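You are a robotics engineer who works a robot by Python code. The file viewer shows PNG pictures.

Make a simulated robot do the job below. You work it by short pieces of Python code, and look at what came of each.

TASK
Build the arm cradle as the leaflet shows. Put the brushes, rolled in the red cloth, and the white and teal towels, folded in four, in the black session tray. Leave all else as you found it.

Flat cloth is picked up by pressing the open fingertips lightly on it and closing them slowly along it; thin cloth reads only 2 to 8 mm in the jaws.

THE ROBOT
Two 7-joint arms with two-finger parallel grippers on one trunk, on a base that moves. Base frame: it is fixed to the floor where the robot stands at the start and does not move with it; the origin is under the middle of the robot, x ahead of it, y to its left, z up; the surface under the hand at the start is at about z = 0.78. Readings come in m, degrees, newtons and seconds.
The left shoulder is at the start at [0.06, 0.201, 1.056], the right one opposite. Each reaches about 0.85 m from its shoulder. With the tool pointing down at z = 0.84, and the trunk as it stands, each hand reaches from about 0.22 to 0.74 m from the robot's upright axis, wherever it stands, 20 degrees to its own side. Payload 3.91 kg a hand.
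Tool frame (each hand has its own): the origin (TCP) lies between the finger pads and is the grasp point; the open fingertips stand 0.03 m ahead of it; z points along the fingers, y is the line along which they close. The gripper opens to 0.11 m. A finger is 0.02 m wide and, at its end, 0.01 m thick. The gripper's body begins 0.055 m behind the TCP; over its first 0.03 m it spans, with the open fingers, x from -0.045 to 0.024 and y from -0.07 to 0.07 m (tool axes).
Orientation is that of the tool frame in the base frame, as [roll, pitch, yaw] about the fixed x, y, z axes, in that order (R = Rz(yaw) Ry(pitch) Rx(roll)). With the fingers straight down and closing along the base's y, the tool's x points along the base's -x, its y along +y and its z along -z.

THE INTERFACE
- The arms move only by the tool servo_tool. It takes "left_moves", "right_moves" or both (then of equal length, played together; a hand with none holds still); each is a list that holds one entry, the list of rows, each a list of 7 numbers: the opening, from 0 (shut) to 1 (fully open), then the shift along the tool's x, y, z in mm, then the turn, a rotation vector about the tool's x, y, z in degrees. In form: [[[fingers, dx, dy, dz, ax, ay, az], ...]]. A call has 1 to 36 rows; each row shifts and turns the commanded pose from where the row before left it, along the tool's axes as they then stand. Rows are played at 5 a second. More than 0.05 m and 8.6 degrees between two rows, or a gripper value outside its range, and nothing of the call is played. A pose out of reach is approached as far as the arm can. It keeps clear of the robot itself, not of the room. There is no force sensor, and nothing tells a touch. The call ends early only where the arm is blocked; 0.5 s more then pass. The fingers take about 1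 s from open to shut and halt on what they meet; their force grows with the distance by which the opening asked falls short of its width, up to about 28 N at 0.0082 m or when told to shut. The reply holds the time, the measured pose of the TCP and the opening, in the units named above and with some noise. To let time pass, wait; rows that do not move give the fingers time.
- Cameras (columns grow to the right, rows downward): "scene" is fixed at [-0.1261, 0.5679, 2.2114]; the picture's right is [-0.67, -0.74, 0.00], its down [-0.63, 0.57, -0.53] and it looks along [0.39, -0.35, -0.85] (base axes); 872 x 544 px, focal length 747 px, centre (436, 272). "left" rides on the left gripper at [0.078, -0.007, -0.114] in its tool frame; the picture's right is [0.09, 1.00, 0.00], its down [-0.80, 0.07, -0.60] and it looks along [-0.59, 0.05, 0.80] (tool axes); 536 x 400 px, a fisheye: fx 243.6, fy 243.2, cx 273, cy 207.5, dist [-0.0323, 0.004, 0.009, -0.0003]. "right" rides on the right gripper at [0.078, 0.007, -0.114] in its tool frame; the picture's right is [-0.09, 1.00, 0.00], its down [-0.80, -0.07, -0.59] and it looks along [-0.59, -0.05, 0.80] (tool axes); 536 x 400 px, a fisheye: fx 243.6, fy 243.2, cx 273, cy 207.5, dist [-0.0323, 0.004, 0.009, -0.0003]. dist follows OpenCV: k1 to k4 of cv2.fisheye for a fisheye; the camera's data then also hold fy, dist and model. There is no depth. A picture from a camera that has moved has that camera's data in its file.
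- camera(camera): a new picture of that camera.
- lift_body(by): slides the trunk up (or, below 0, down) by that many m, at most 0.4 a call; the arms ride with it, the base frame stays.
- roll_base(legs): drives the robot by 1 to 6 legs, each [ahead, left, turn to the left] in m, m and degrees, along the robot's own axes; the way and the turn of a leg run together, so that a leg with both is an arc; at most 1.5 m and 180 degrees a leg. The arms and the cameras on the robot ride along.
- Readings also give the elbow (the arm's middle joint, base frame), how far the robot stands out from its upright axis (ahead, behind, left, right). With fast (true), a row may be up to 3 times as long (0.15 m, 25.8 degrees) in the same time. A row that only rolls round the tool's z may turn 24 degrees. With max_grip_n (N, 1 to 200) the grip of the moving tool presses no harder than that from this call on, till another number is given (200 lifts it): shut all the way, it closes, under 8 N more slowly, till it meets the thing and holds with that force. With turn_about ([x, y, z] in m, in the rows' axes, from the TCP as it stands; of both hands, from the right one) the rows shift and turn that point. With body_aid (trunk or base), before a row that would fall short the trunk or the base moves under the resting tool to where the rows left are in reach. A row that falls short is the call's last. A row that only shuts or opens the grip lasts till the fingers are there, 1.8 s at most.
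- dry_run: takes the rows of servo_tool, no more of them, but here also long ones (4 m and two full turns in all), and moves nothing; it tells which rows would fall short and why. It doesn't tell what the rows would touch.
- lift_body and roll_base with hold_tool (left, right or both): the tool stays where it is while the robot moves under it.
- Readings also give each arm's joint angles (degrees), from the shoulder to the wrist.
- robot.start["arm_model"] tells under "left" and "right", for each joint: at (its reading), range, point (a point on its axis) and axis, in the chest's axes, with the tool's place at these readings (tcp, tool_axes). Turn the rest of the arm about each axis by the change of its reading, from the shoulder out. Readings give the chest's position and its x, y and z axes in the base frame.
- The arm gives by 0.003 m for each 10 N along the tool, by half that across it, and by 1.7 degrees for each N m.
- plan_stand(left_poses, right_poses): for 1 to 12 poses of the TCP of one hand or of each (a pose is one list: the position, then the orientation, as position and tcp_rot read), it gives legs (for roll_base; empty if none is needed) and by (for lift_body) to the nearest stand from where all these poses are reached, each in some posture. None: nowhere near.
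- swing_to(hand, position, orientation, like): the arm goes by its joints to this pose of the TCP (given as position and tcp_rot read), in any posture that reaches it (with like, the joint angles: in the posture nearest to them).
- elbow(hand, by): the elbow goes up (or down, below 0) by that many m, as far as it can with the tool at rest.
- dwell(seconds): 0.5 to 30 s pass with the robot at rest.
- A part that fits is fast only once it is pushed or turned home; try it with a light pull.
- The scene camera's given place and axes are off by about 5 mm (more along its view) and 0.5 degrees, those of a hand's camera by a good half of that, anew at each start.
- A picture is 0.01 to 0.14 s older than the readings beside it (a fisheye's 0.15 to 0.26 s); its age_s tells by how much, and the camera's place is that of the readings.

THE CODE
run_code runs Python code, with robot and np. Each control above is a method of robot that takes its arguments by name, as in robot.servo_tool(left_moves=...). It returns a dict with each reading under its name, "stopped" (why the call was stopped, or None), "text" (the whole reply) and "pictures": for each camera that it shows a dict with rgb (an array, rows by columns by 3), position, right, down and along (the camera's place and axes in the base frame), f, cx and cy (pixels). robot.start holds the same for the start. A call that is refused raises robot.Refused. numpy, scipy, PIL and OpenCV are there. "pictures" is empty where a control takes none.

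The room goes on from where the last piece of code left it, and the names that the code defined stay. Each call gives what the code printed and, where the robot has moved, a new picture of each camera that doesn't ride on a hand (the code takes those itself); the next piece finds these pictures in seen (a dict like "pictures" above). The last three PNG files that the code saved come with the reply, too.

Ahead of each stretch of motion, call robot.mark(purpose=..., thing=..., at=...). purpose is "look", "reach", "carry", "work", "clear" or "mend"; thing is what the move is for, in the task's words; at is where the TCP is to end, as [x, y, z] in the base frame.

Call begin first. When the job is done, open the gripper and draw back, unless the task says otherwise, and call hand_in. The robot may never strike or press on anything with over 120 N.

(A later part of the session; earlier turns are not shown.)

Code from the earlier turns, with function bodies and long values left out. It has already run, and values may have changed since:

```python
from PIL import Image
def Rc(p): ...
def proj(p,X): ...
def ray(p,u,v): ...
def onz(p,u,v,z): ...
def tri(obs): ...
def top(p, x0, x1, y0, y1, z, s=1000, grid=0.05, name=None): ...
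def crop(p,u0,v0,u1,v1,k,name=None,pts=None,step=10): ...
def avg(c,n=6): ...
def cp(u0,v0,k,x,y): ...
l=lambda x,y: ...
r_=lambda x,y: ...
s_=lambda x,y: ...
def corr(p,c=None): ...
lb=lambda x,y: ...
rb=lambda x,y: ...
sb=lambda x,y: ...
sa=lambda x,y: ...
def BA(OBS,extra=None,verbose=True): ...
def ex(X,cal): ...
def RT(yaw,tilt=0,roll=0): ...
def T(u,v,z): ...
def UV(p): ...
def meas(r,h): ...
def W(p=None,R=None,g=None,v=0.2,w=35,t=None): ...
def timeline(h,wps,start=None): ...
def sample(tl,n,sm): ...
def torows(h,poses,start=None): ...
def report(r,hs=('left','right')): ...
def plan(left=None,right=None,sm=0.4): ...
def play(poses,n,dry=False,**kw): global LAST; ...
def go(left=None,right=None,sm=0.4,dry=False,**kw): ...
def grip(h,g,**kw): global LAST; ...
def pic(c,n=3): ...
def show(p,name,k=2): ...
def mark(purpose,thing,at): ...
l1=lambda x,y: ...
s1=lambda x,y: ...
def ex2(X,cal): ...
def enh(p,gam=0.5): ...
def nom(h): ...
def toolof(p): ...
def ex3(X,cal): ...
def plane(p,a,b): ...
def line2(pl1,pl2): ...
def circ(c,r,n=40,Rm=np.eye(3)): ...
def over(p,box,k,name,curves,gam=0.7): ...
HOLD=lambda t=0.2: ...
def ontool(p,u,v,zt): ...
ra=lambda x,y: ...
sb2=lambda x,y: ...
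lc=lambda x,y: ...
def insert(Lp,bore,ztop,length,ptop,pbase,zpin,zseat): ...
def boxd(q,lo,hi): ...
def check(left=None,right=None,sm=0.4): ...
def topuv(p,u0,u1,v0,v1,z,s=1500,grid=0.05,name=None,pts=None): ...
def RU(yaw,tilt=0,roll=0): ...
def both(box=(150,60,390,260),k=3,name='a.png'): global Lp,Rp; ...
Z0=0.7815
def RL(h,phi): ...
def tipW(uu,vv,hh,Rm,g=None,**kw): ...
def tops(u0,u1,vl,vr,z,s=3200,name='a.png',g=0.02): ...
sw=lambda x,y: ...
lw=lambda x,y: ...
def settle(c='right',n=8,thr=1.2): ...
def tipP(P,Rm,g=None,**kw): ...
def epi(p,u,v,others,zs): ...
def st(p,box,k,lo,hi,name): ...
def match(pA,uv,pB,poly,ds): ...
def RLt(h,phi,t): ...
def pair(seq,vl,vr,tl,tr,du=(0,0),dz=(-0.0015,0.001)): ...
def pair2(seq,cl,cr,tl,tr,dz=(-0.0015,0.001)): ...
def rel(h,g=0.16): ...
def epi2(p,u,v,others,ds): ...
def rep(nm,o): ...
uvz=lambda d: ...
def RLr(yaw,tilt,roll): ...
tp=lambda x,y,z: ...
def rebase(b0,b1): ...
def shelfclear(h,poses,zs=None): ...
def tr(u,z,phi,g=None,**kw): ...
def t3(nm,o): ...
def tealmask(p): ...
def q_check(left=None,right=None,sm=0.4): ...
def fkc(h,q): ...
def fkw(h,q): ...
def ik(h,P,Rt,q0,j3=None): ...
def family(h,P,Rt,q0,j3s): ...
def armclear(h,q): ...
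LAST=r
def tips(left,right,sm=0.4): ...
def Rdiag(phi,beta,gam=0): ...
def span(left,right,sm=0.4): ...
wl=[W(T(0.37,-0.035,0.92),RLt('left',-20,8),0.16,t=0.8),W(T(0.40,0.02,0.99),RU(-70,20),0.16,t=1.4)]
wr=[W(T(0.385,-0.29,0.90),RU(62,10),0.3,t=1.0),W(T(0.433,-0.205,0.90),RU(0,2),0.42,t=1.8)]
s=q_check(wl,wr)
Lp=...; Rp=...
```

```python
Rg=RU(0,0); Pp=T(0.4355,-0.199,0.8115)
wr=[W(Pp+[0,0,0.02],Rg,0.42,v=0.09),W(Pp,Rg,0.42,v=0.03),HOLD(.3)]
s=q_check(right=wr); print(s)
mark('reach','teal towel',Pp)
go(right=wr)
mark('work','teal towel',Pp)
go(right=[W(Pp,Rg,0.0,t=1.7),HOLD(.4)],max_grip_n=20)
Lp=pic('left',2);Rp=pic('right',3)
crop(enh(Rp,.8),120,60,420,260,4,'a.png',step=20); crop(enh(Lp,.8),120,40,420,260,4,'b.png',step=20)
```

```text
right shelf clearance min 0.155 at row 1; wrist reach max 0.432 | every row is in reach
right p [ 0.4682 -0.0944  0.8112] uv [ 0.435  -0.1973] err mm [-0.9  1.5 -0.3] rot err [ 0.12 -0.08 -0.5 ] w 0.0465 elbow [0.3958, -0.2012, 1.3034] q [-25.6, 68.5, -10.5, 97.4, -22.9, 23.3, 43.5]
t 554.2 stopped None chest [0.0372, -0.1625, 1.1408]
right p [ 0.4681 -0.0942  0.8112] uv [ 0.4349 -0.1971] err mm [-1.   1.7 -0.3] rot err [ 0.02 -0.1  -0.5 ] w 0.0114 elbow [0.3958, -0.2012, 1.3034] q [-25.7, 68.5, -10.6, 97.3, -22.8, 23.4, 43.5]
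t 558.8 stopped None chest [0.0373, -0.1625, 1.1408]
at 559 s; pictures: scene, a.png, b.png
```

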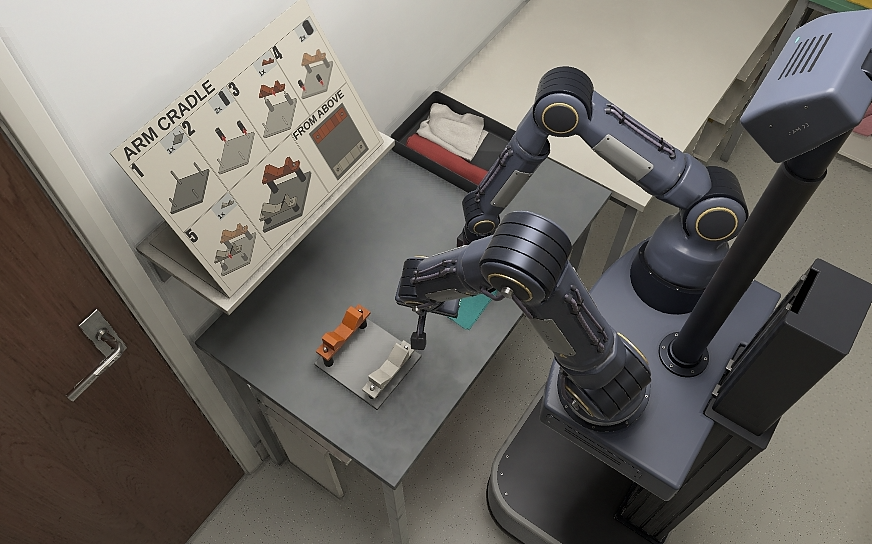

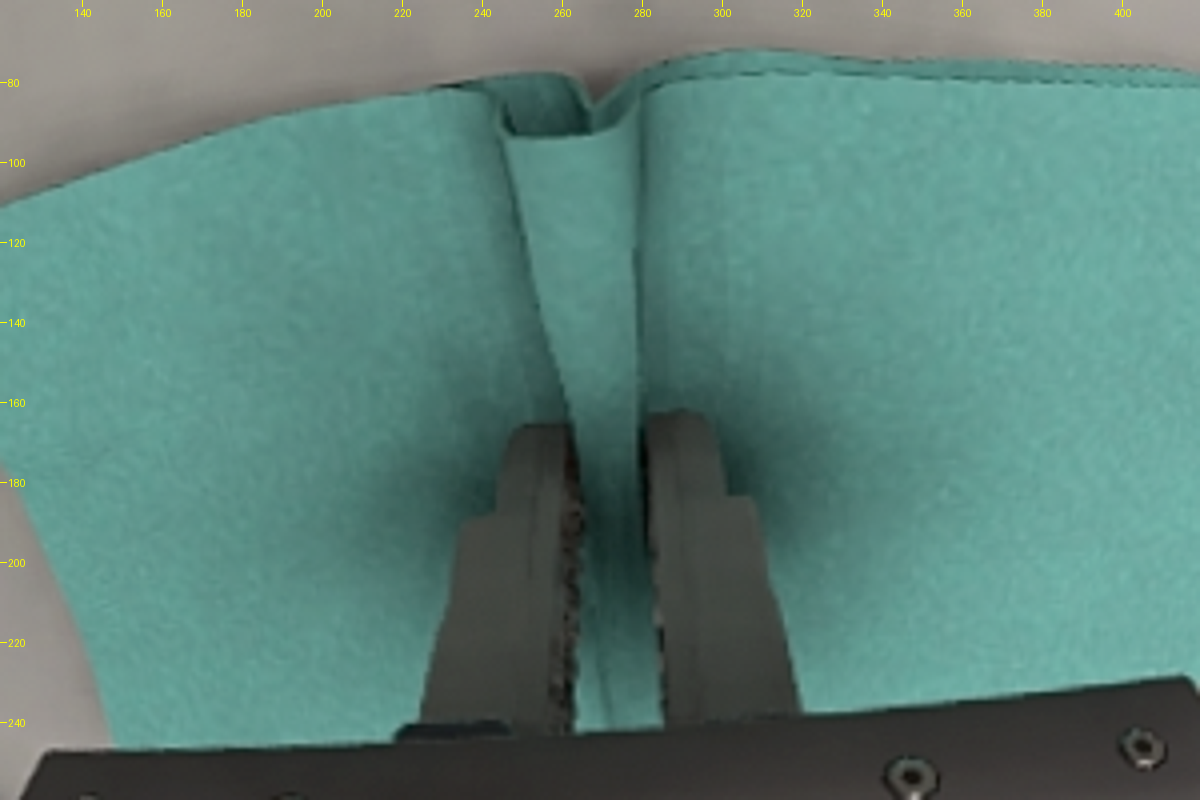

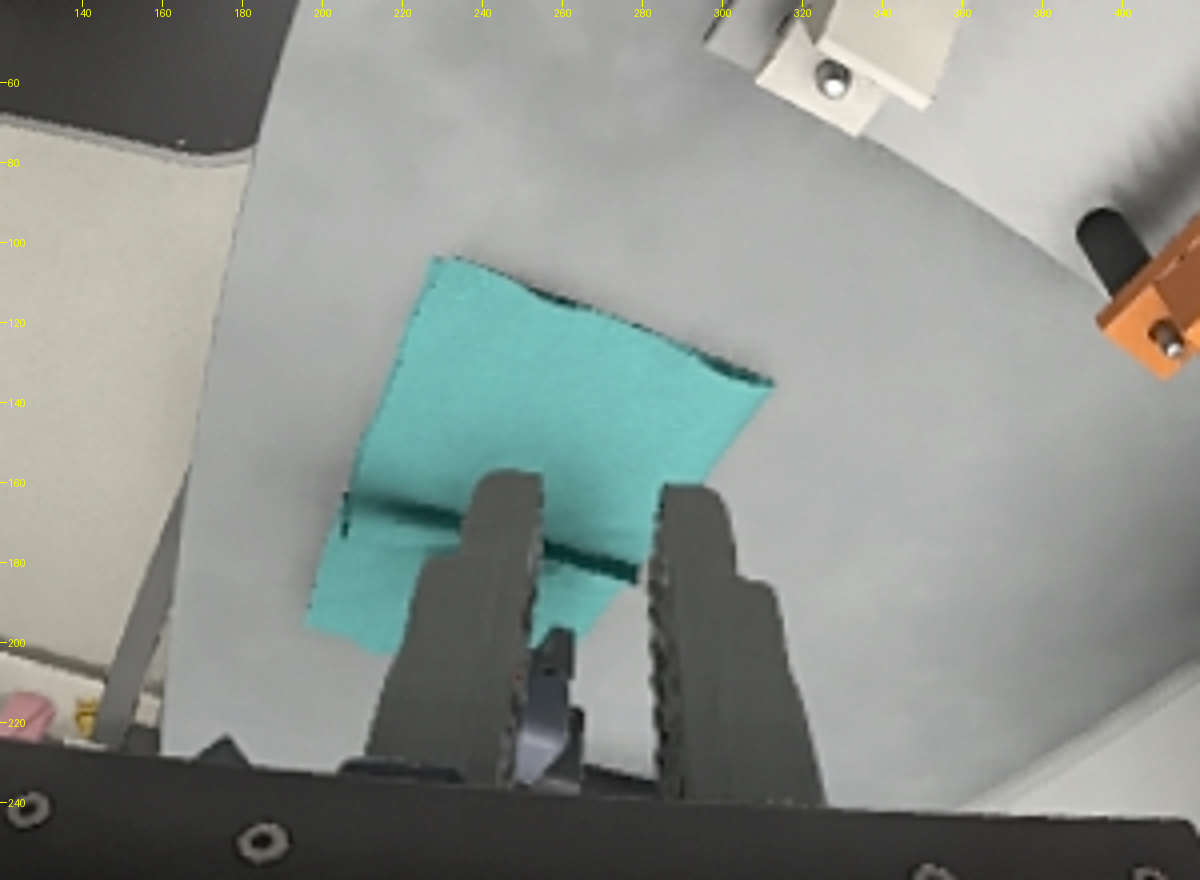

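```python
st(Rp,(225,65,305,175),9,60,200,'c.png')
mark('mend','teal towel',Pp+[0,0,0.008])
go(right=[W(Pp,Rg,0.43,t=1.3),HOLD(.4),W(Pp+T(0,0.005,0.010),Rg,0.43,t=0.6)])
Lp=pic('left',2);Rp=pic('right',3)
crop(enh(Rp,.8),60,50,480,260,3,'a.png',step=20)
topuv(Rp,0.33,0.54,-0.37,-0.02,Z0+0.004,s=3400,grid=0.02,name='b.png')
```

```text
right p [ 0.4667 -0.0901  0.8205] uv [ 0.4345 -0.1928] err mm [-1.3  1.  -1. ] rot err [-0.08 -0.12 -0.7 ] w 0.047 elbow [0.3917, -0.1961, 1.3119] q [-26.5, 67.6, -10.4, 97.5, -22.4, 24.3, 43.8]
t 568.0 stopped None chest [0.0375, -0.1625, 1.1407]
at 568 s; pictures: scene, c.png, a.png, b.png
```

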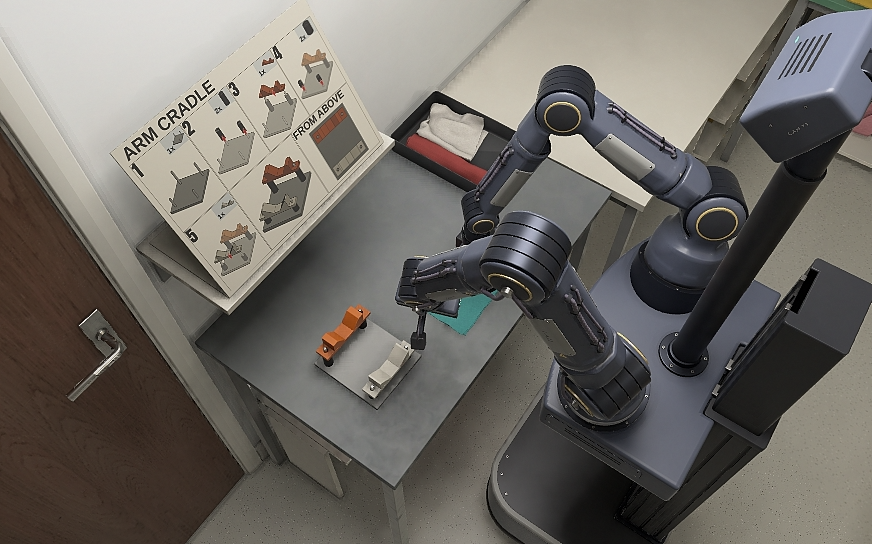

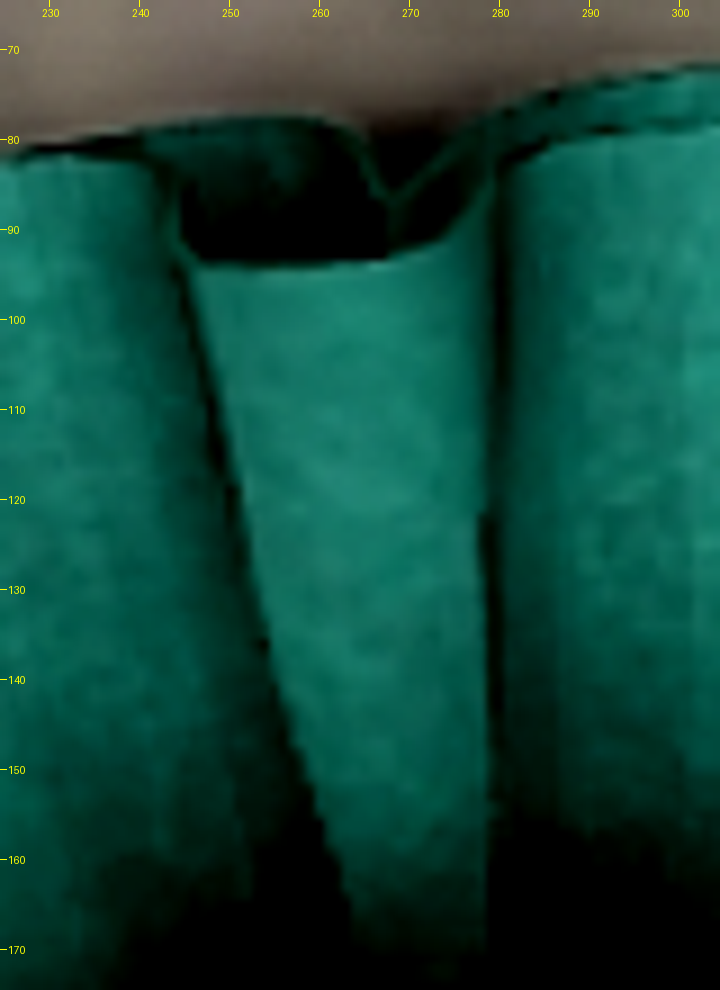

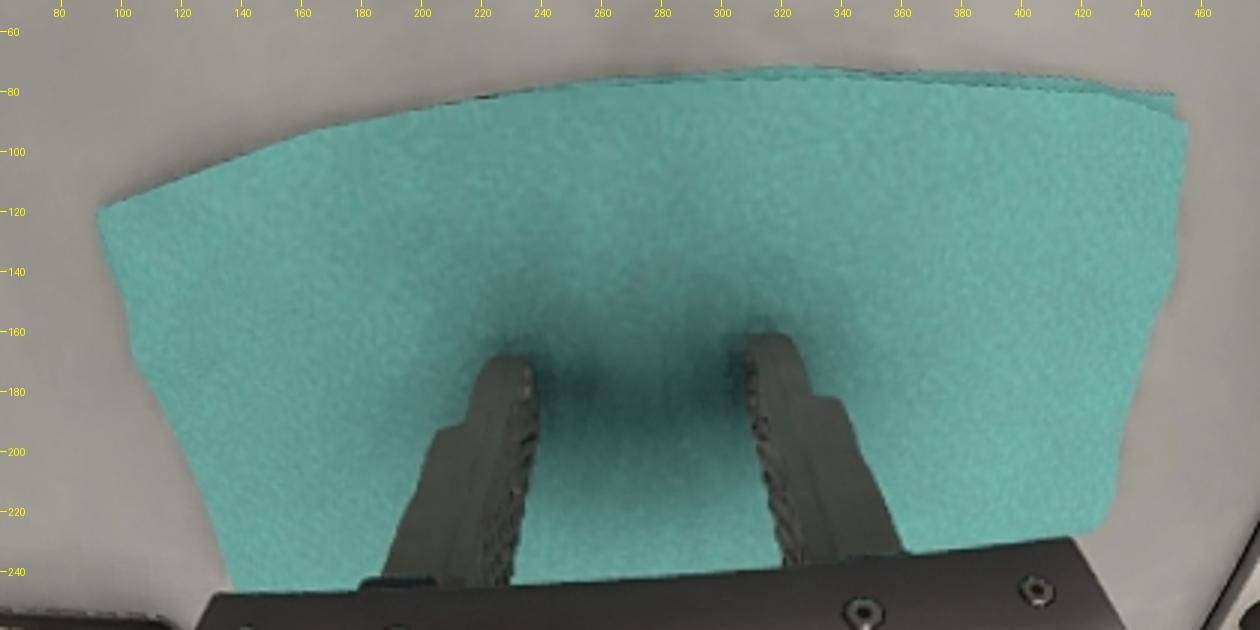

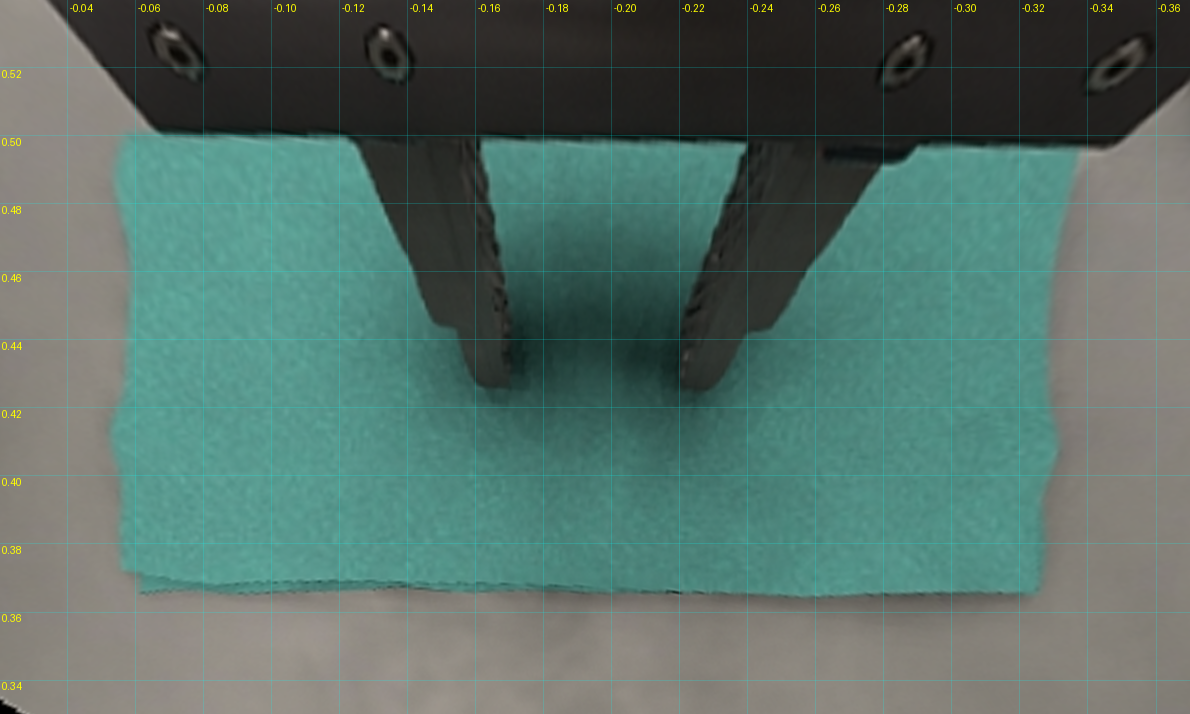

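```python
Pp=T(0.4355,-0.1938,0.8112)
mark('work','teal towel',Pp)
go(right=[W(Pp,Rg,0.43,t=0.6),HOLD(.3),W(Pp,Rg,0.0,t=1.7),HOLD(.4)],max_grip_n=24)
Lp=pic('left',2);Rp=pic('right',3)
st(Rp,(205,60,335,245),6,40,210,'a.png')
```

```text
right p [ 0.4675 -0.0894  0.8125] uv [ 0.4354 -0.1923] err mm [-0.4  1.5  1.3] rot err [-0.08 -0.12 -0.7 ] w 0.0034 elbow [0.3925, -0.1954, 1.3043] q [-26.4, 68.9, -10.5, 96.7, -22.4, 23.8, 43.8]
t 572.8 stopped None chest [0.0372, -0.1625, 1.1408]
at 573 s; pictures: scene, a.png
```

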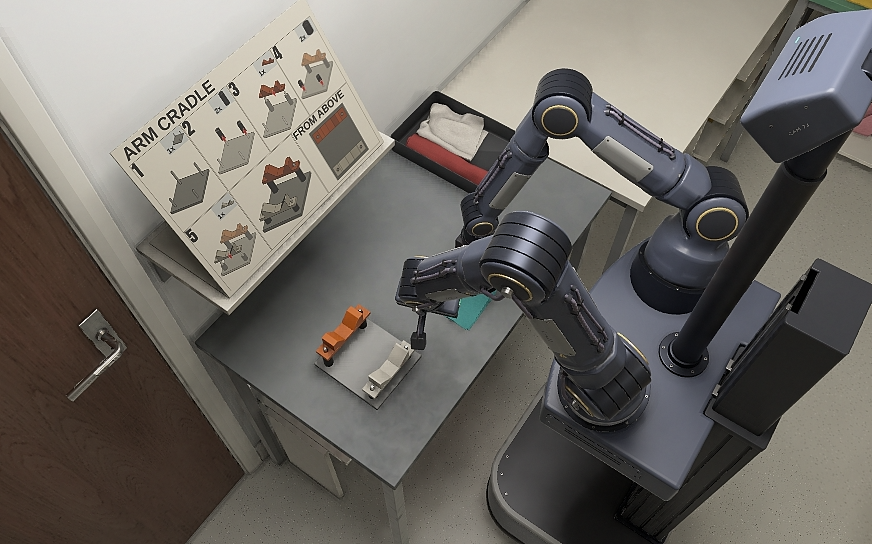

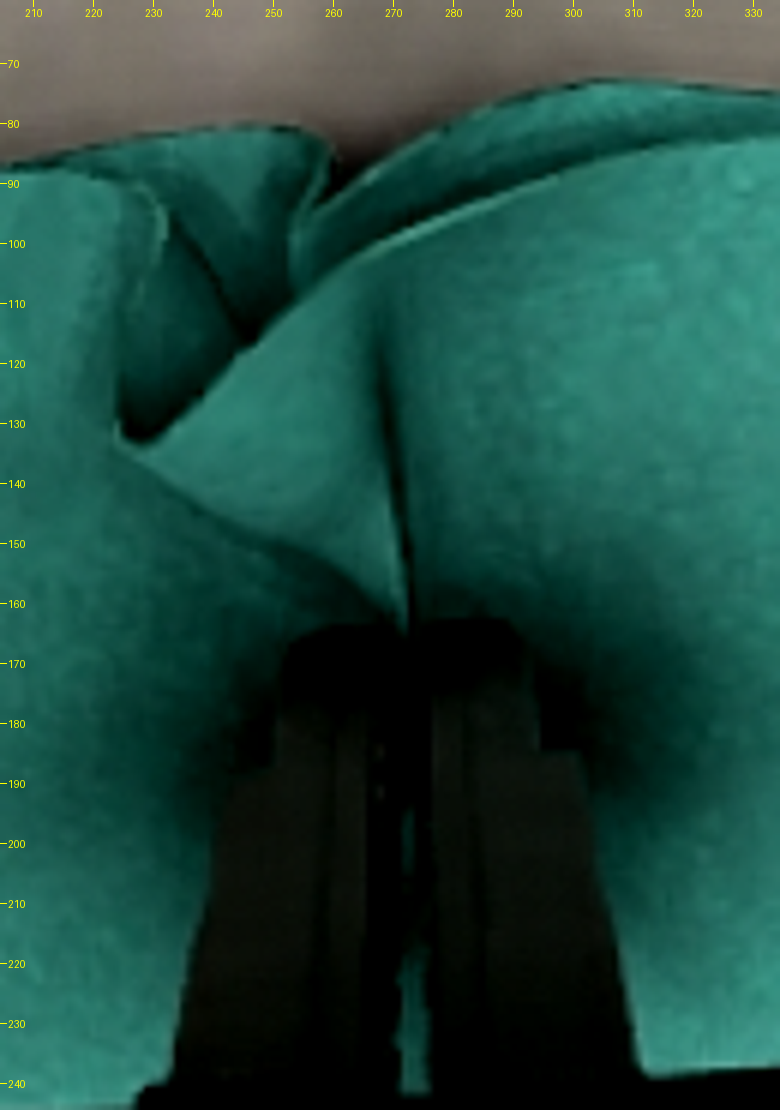

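```python
mark('carry','teal towel',Pp+[0,0,0.185])
go(right=[W(Pp+[0,0,0.045],Rg,0.0,t=1.3)])
Lp=pic('left',3);Rp=pic('right',3)
st(Rp,(130,50,410,245),4,30,210,'a.png'); crop(enh(Lp,.9),170,90,330,230,6,'b.png',step=20)
```

```text
right p [ 0.468  -0.0899  0.8538] uv [ 0.4358 -0.1929] err mm [ 0.1  1.  -2.4] rot err [-0.22  0.05 -0.5 ] w 0.0034 elbow [0.383, -0.2108, 1.3334] q [-27.4, 62.5, -9.7, 99.1, -21.6, 28.3, 42.9]
t 575.6 stopped None chest [0.0375, -0.1625, 1.1407]
at 576 s; pictures: scene, a.png, b.png
```

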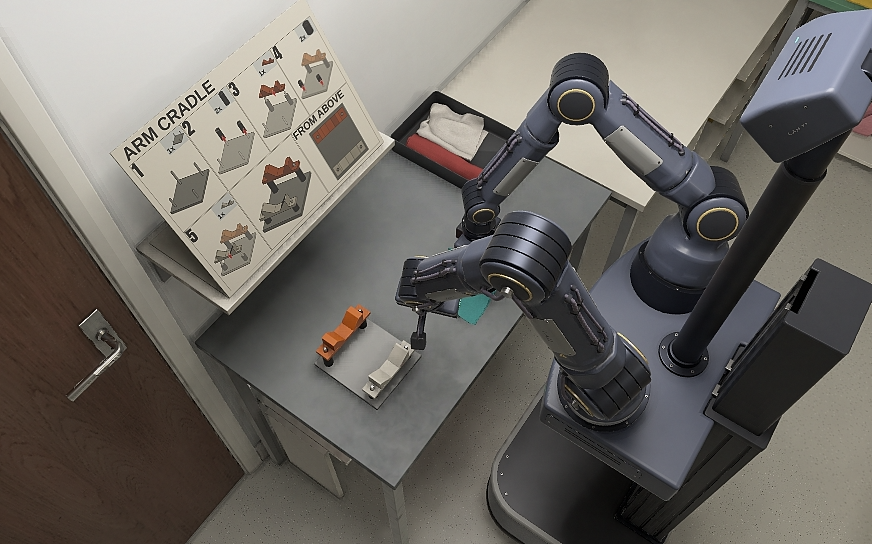

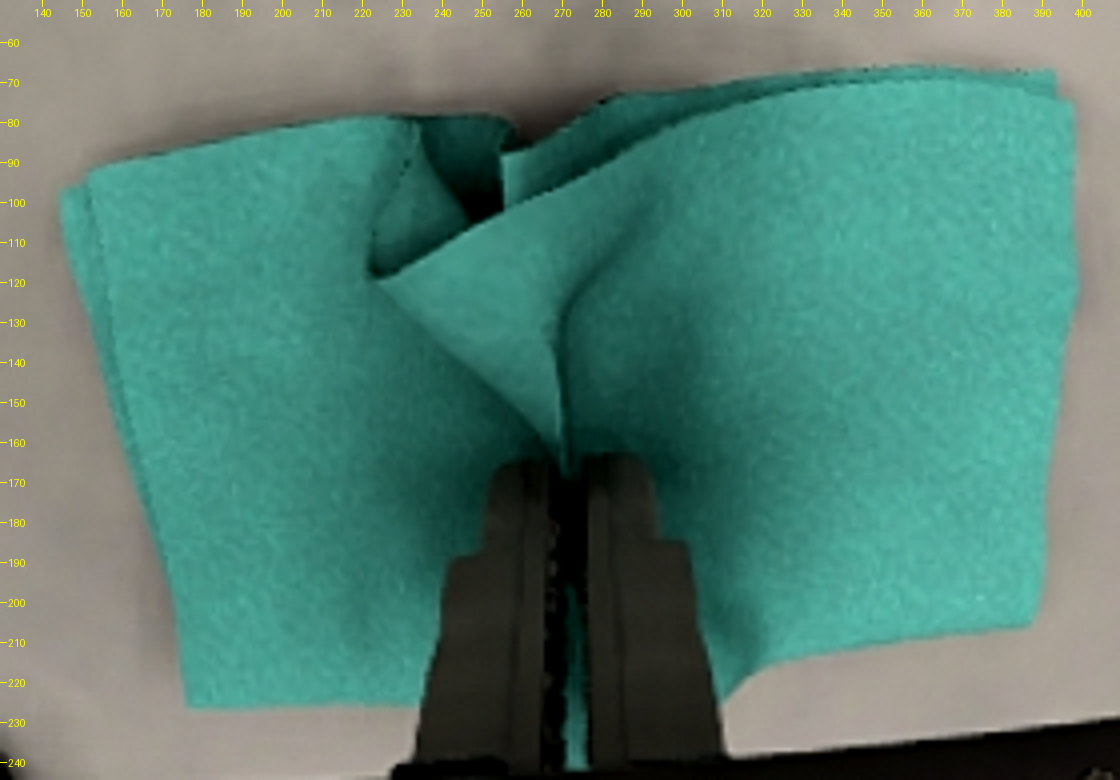

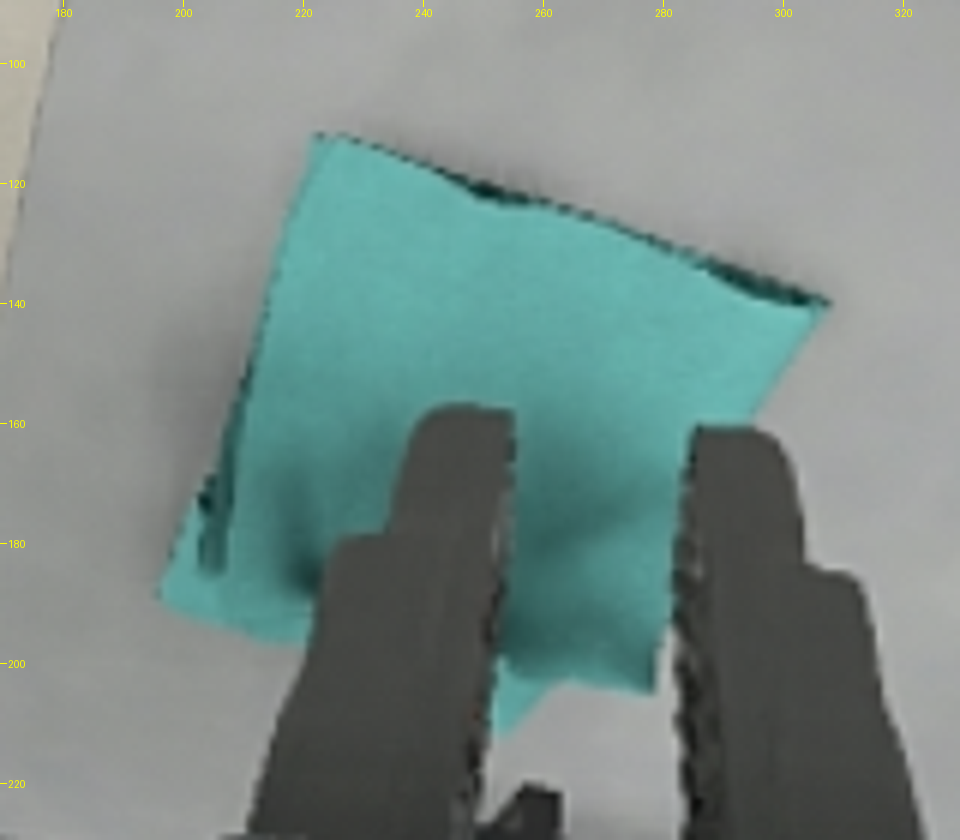

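```python
go(right=[W(Pp+[0,0,0.185],Rg,0.0,t=2.4)]); settle('right')
Lp=pic('left',3);Rp=pic('right',3);Sp=pic('scene',3)
st(Rp,(180,50,360,245),5,20,200,'a.png'); crop(enh(Lp,.9),170,130,340,260,6,'b.png',step=20)
```

```text
right p [ 0.4678 -0.0921  0.9945] uv [ 0.4351 -0.195 ] err mm [-0.1 -1.2 -1.7] rot err [-0.22  0.05 -0.5 ] w 0.0034 elbow [0.3318, -0.2758, 1.4122] q [-30.0, 43.4, -5.3, 100.0, -19.8, 47.5, 41.4]
t 578.7 stopped None chest [0.0377, -0.1626, 1.1414]
settle 2 0
at 580 s; pictures: scene, a.png, b.png
```

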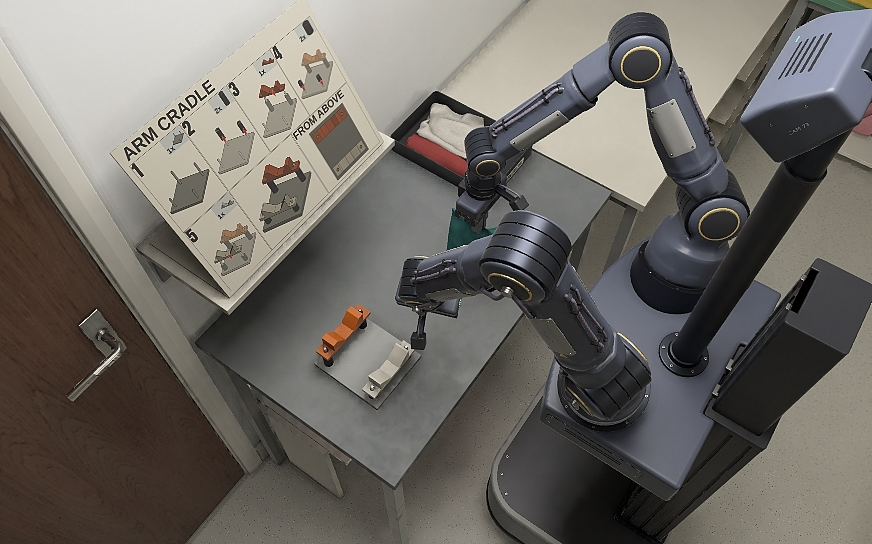

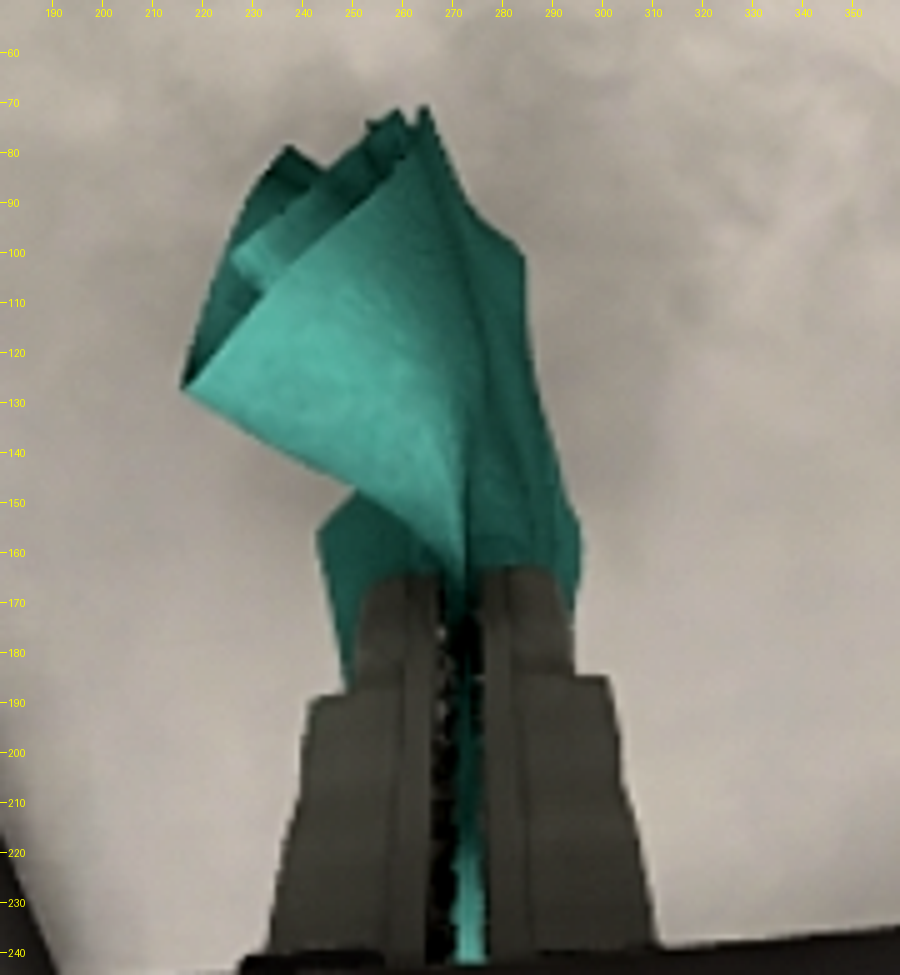

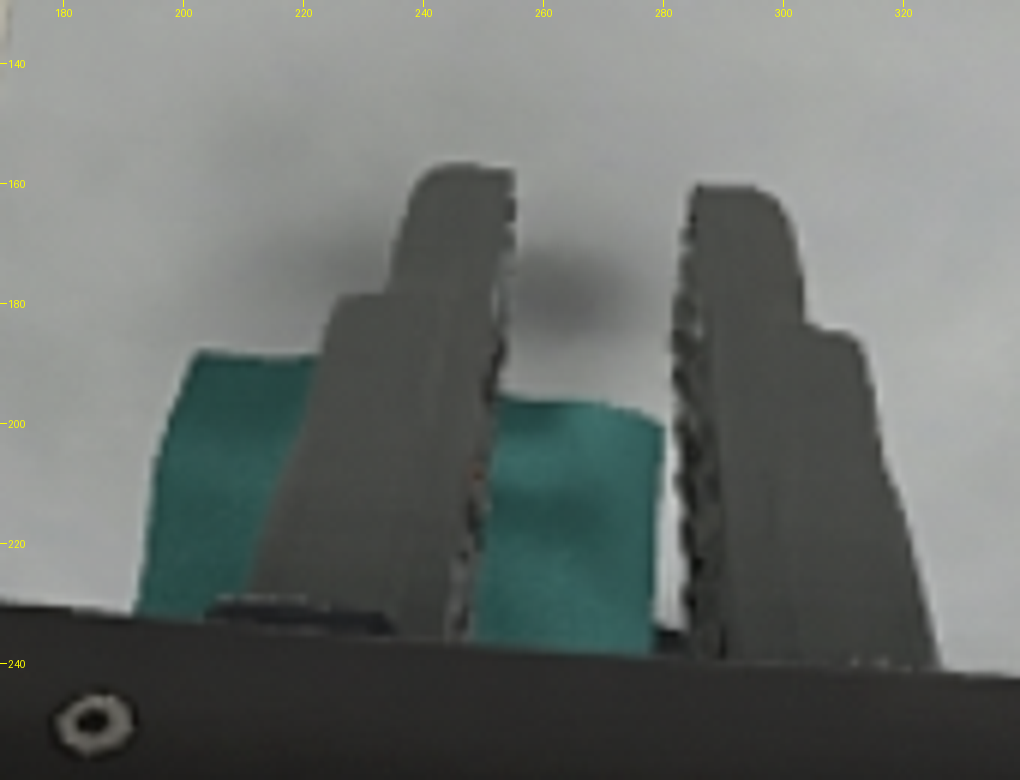

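```python
vt=-0.500
wr=[tipP(T(0.42,-0.35,0.965),RU(48,0),t=1.7),tr(0.435,0.95,0,t=1.7)]
s=q_check(right=wr+[tr(0.545,0.885,-5,t=1),tr(0.61,0.825,-18,t=1),tr(0.665,0.806,-30,t=1)],sm=0.6); print(s)
if 'every row' in s:
    mark('carry','teal towel',T(0.65,vt,0.83))
    go(right=wr,sm=0.6); settle('right')
    Rp=pic('right',3);Sp=pic('scene',3)
    crop(enh(Rp,.8),20,0,400,260,3,'a.png',step=20)
    topuv(Rp,0.36,0.84,-0.63,-0.36,0.786,s=2200,grid=0.02,name='b.png')
```

```text
right shelf clearance min 0.125 at row 0; wrist reach max 0.523 | every row is in reach
right p [ 0.5332 -0.3901  0.9786] uv [ 0.4318 -0.5   ] err mm [-3.1 -0.8 -1.4] rot err [-0.2  -0.04 -0.6 ] w 0.0036 elbow [0.3202, -0.4699, 1.4014] q [23.3, 28.3, 9.1, 104.9, -33.6, 46.7, -81.4]
t 585.3 stopped None chest [0.0374, -0.1636, 1.1406]
settle 1 0
at 586 s; pictures: scene, a.png, b.png
```

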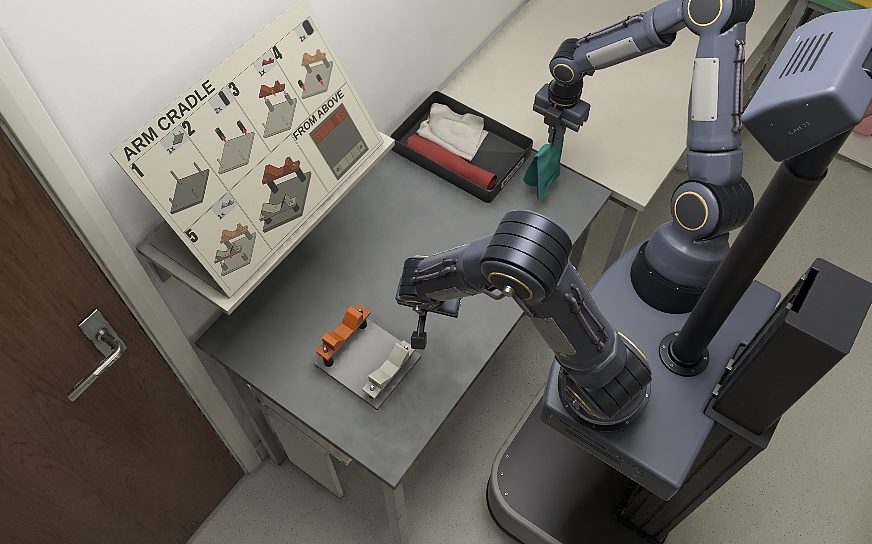

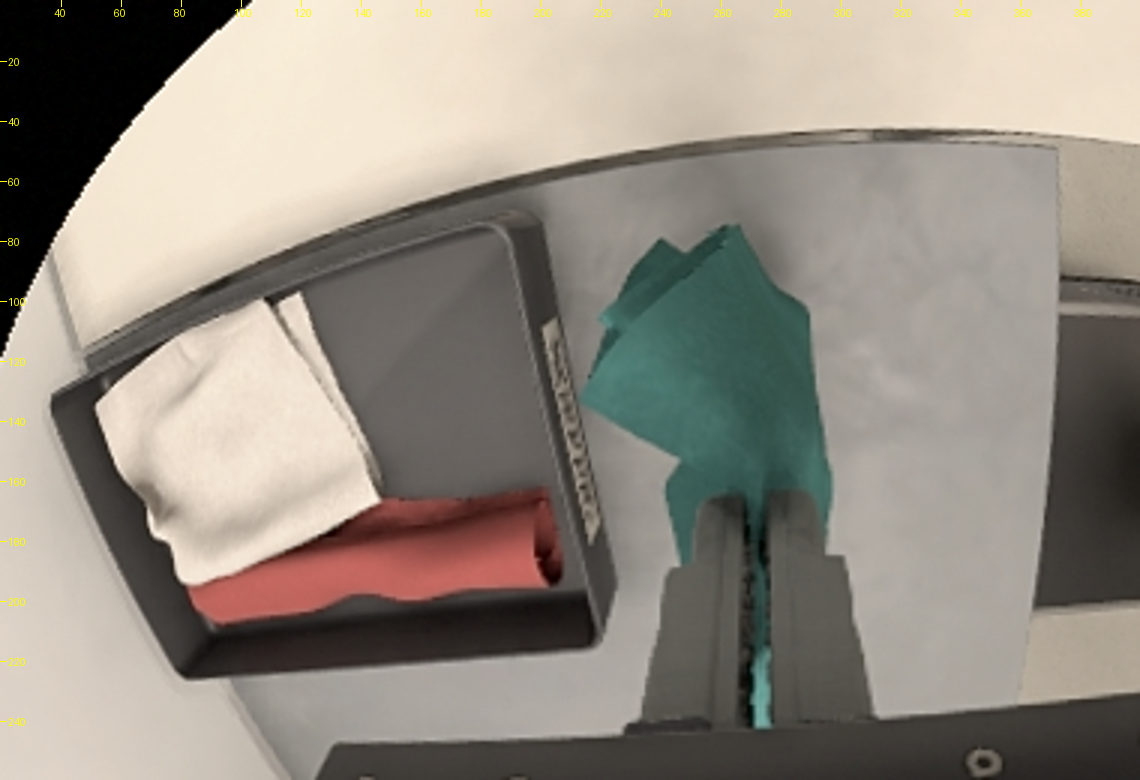

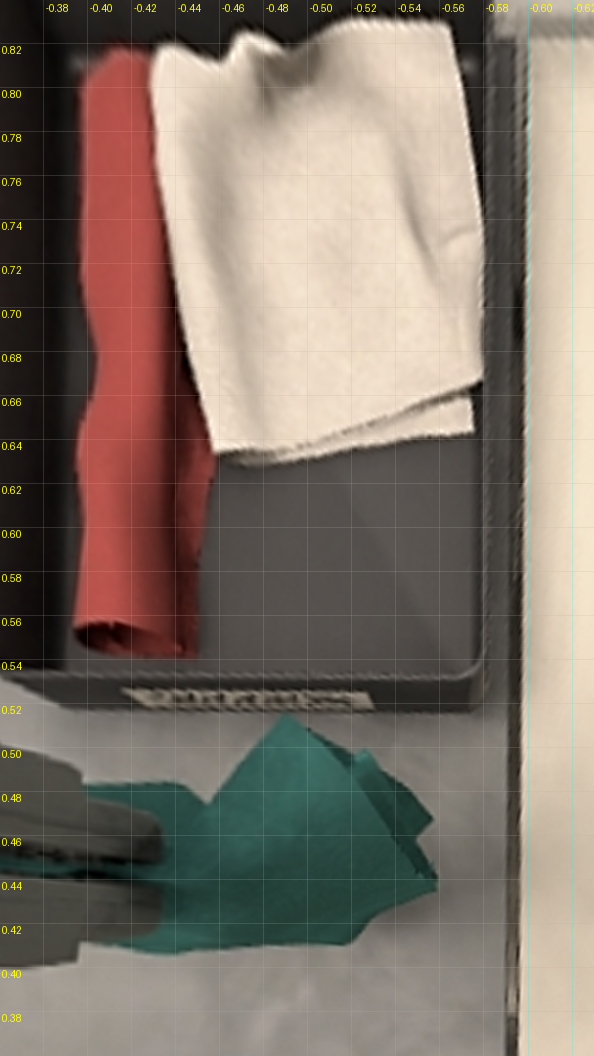

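```python
vt=-0.502
wr=[tr(0.475,0.918,0,t=0.8),tr(0.55,0.897,-5,t=1.0),tr(0.59,0.86,-12,t=0.8),tr(0.625,0.835,-19,t=0.7)]
s=q_check(right=wr); print(s)
if 'every row' in s:
    mark('carry','teal towel',T(0.65,vt,0.83))
    go(right=wr); settle('right')
    Rp=pic('right',3);Sp=pic('scene',3)
    crop(enh(Rp,.8),120,20,480,260,3,'a.png',step=20)
    crop(enh(Sp,.7),390,80,560,215,6,'b.png',step=20)
```

```text
right shelf clearance min 0.289 at row 8; wrist reach max 0.515 | every row is in reach
right p [ 0.7078 -0.3528  0.8611] uv [ 0.6103 -0.503 ] err mm [-4.6 -2.1 -2.3] rot err [ 0.1   0.02 -0.7 ] w 0.0032 elbow [0.4351, -0.4436, 1.2789] q [21.2, 57.2, 5.7, 77.0, -40.2, 25.9, -78.4]
t 590.0 stopped None chest [0.0379, -0.1635, 1.1406]
settle 1 0
at 590 s; pictures: scene, a.png, b.png
```

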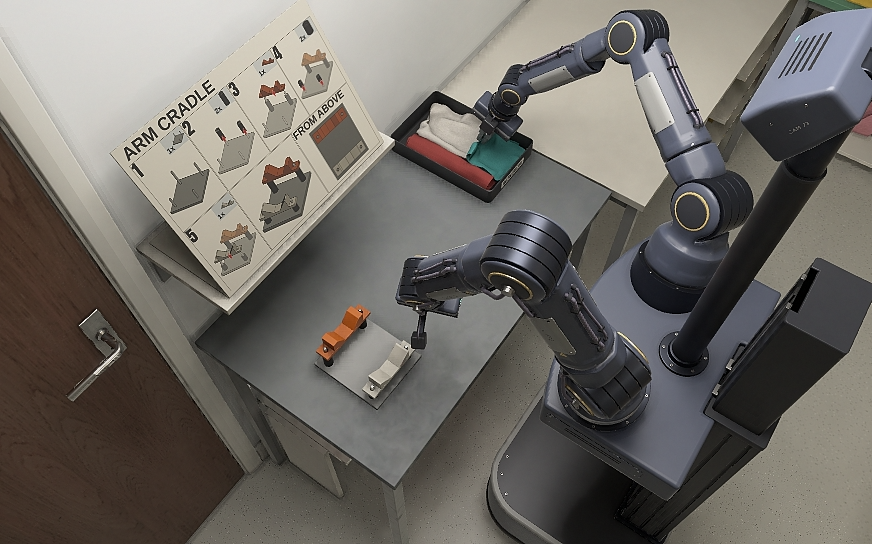

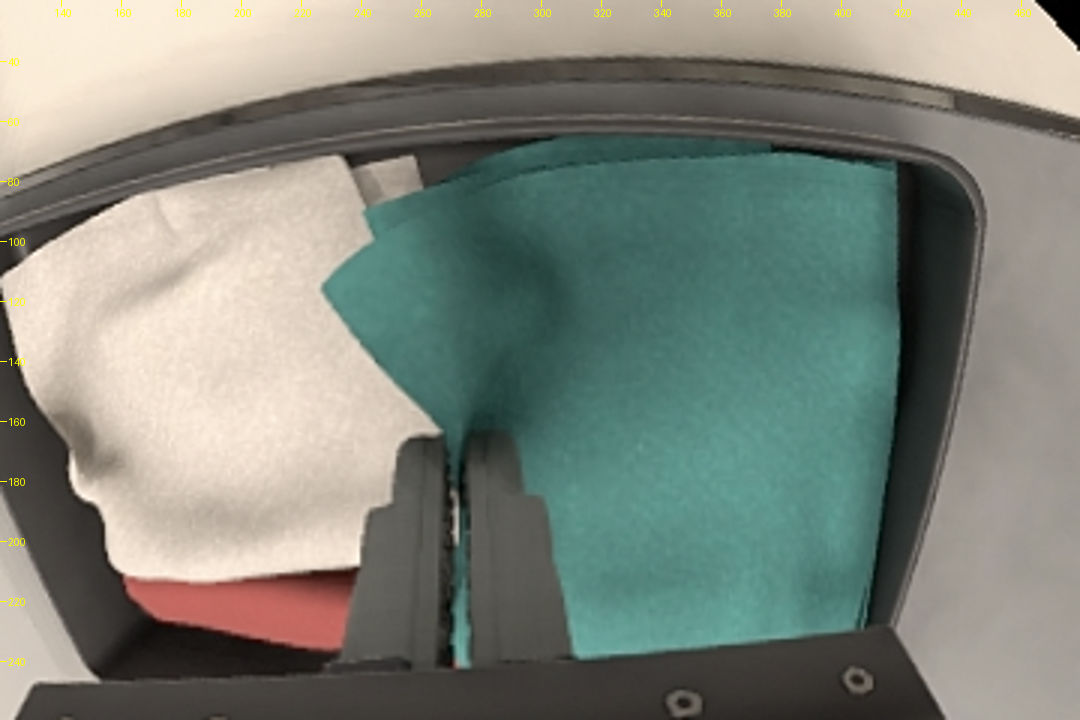

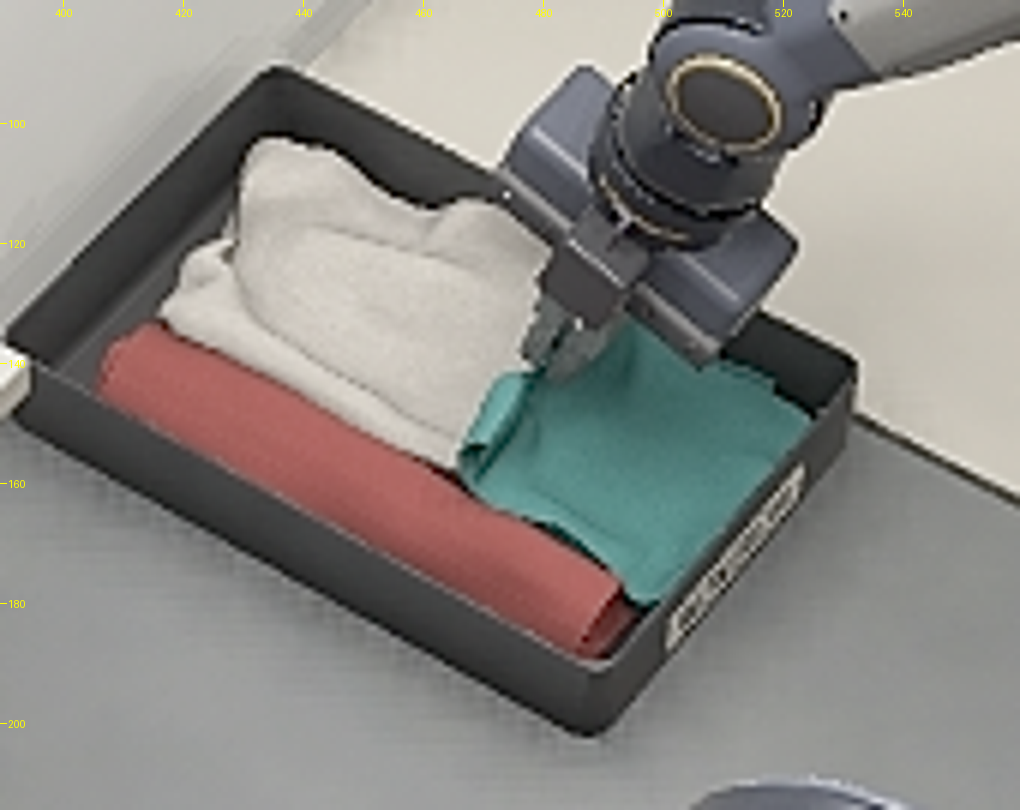

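```python
vt=-0.5005
wr=[tr(0.643,0.828,-13,t=0.7),tr(0.654,0.809,-8,t=0.8)]
s=q_check(right=wr); print(s)
if 'every row' in s:
    mark('carry','teal towel',wr[-1]['p'])
    go(right=wr); settle('right')
    Rp=pic('right',3);Sp=pic('scene',3)
    crop(enh(Rp,.8),120,20,480,260,3,'a.png',step=20)
    crop(enh(Sp,.7),390,80,560,215,6,'b.png',step=20)
```

```text
right shelf clearance min 0.280 at row 9; wrist reach max 0.587 | every row is in reach
right p [ 0.7425 -0.3442  0.8365] uv [ 0.646  -0.5024] err mm [-3.3 -2.7 -2.2] rot err [-0.05 -0.22 -0.7 ] w 0.0035 elbow [0.4603, -0.4201, 1.2176] q [20.3, 69.3, 9.9, 53.8, -35.7, 47.6, -86.4]
t 592.4 stopped None chest [0.0372, -0.1642, 1.1413]
settle 1 0
at 593 s; pictures: scene, a.png, b.png
```

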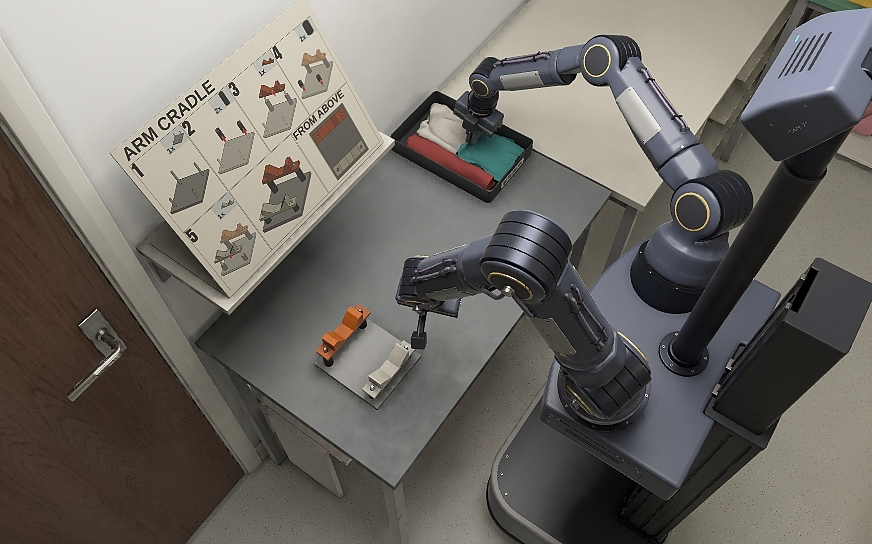

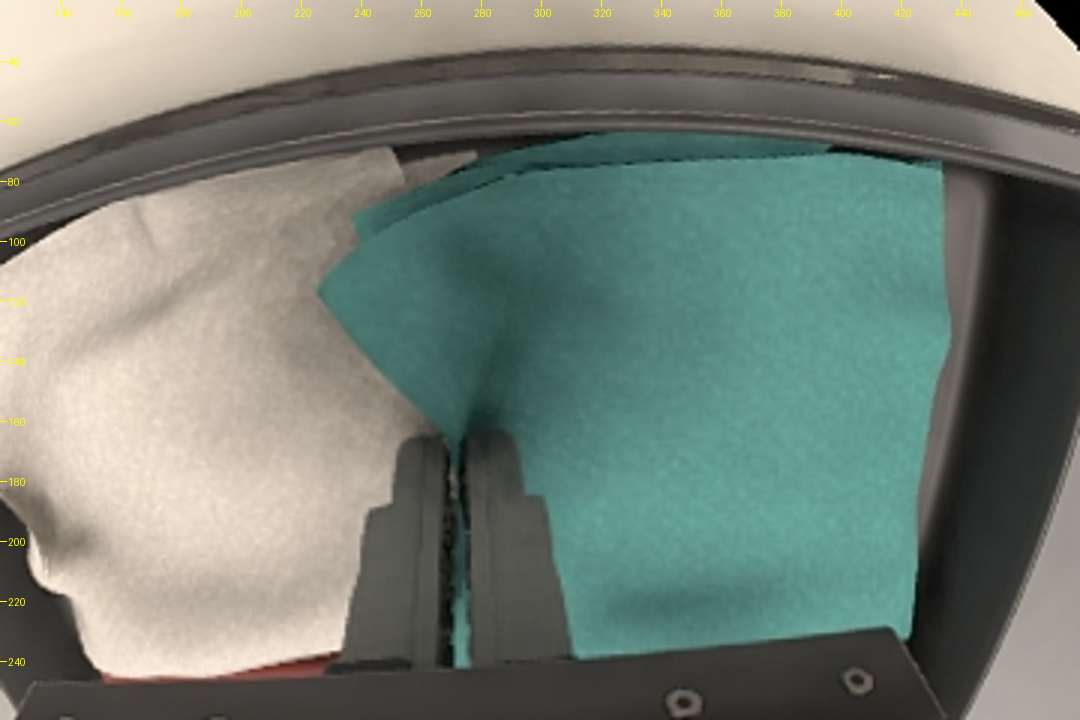

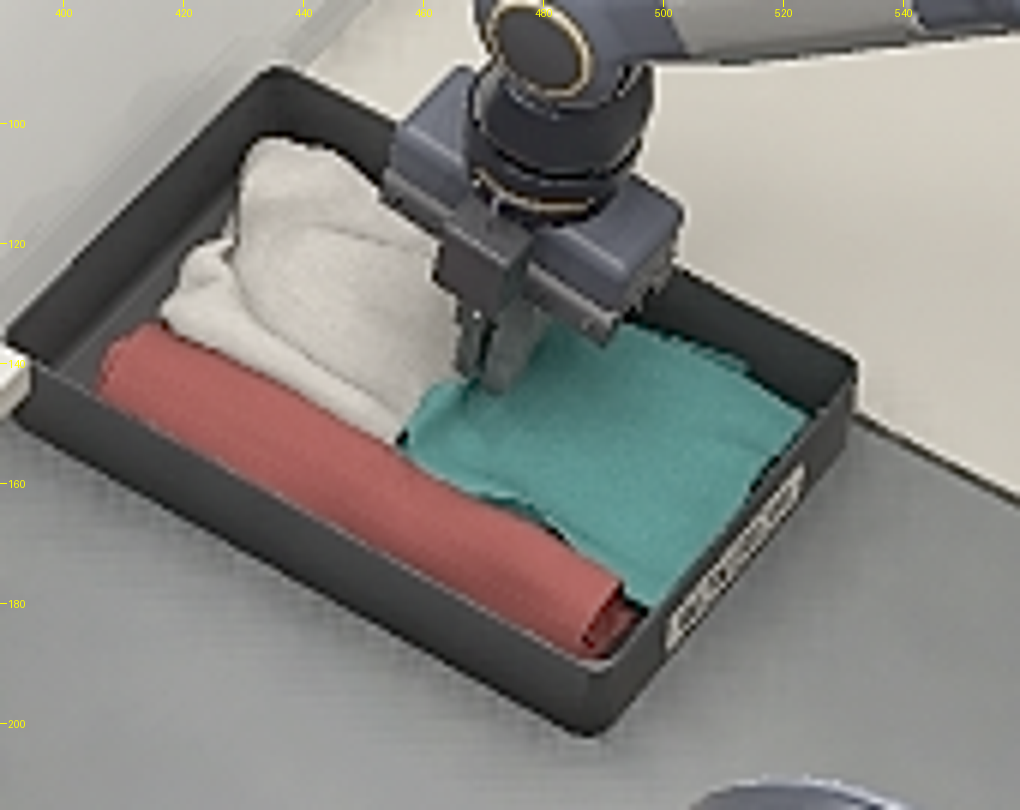

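```python
wr=[tr(0.665,0.812,-8,0.2,t=0.7),HOLD(.4),tr(0.676,0.835,-9,t=0.7),tr(0.665,0.93,-16,0.45,t=1.2)]
s=q_check(right=wr); print(s)
if 'every row' in s:
    mark('clear','teal towel',wr[-1]['p'])
    go(right=wr); settle('right')
    Rp=pic('right',4);Sp=pic('scene',4)
    crop(enh(Rp,.8),150,10,450,230,4,'a.png',step=20)
    crop(enh(Sp,.7),380,80,550,215,6,'b.png',step=20)
```

```text
right shelf clearance min 0.276 at row 8; wrist reach max 0.599 | every row is in reach
right p [ 0.7485 -0.3415  0.9566] uv [ 0.6525 -0.5011] err mm [-4.  -1.6 -2.2] rot err [ 0.29  0.07 -0.6 ] w 0.0527 elbow [0.4251, -0.4378, 1.2981] q [18.7, 53.8, 11.8, 64.0, -34.4, 46.5, -84.9]
t 597.3 stopped None chest [0.0371, -0.1643, 1.1413]
settle 1 0
at 597 s; pictures: scene, a.png, b.png
```

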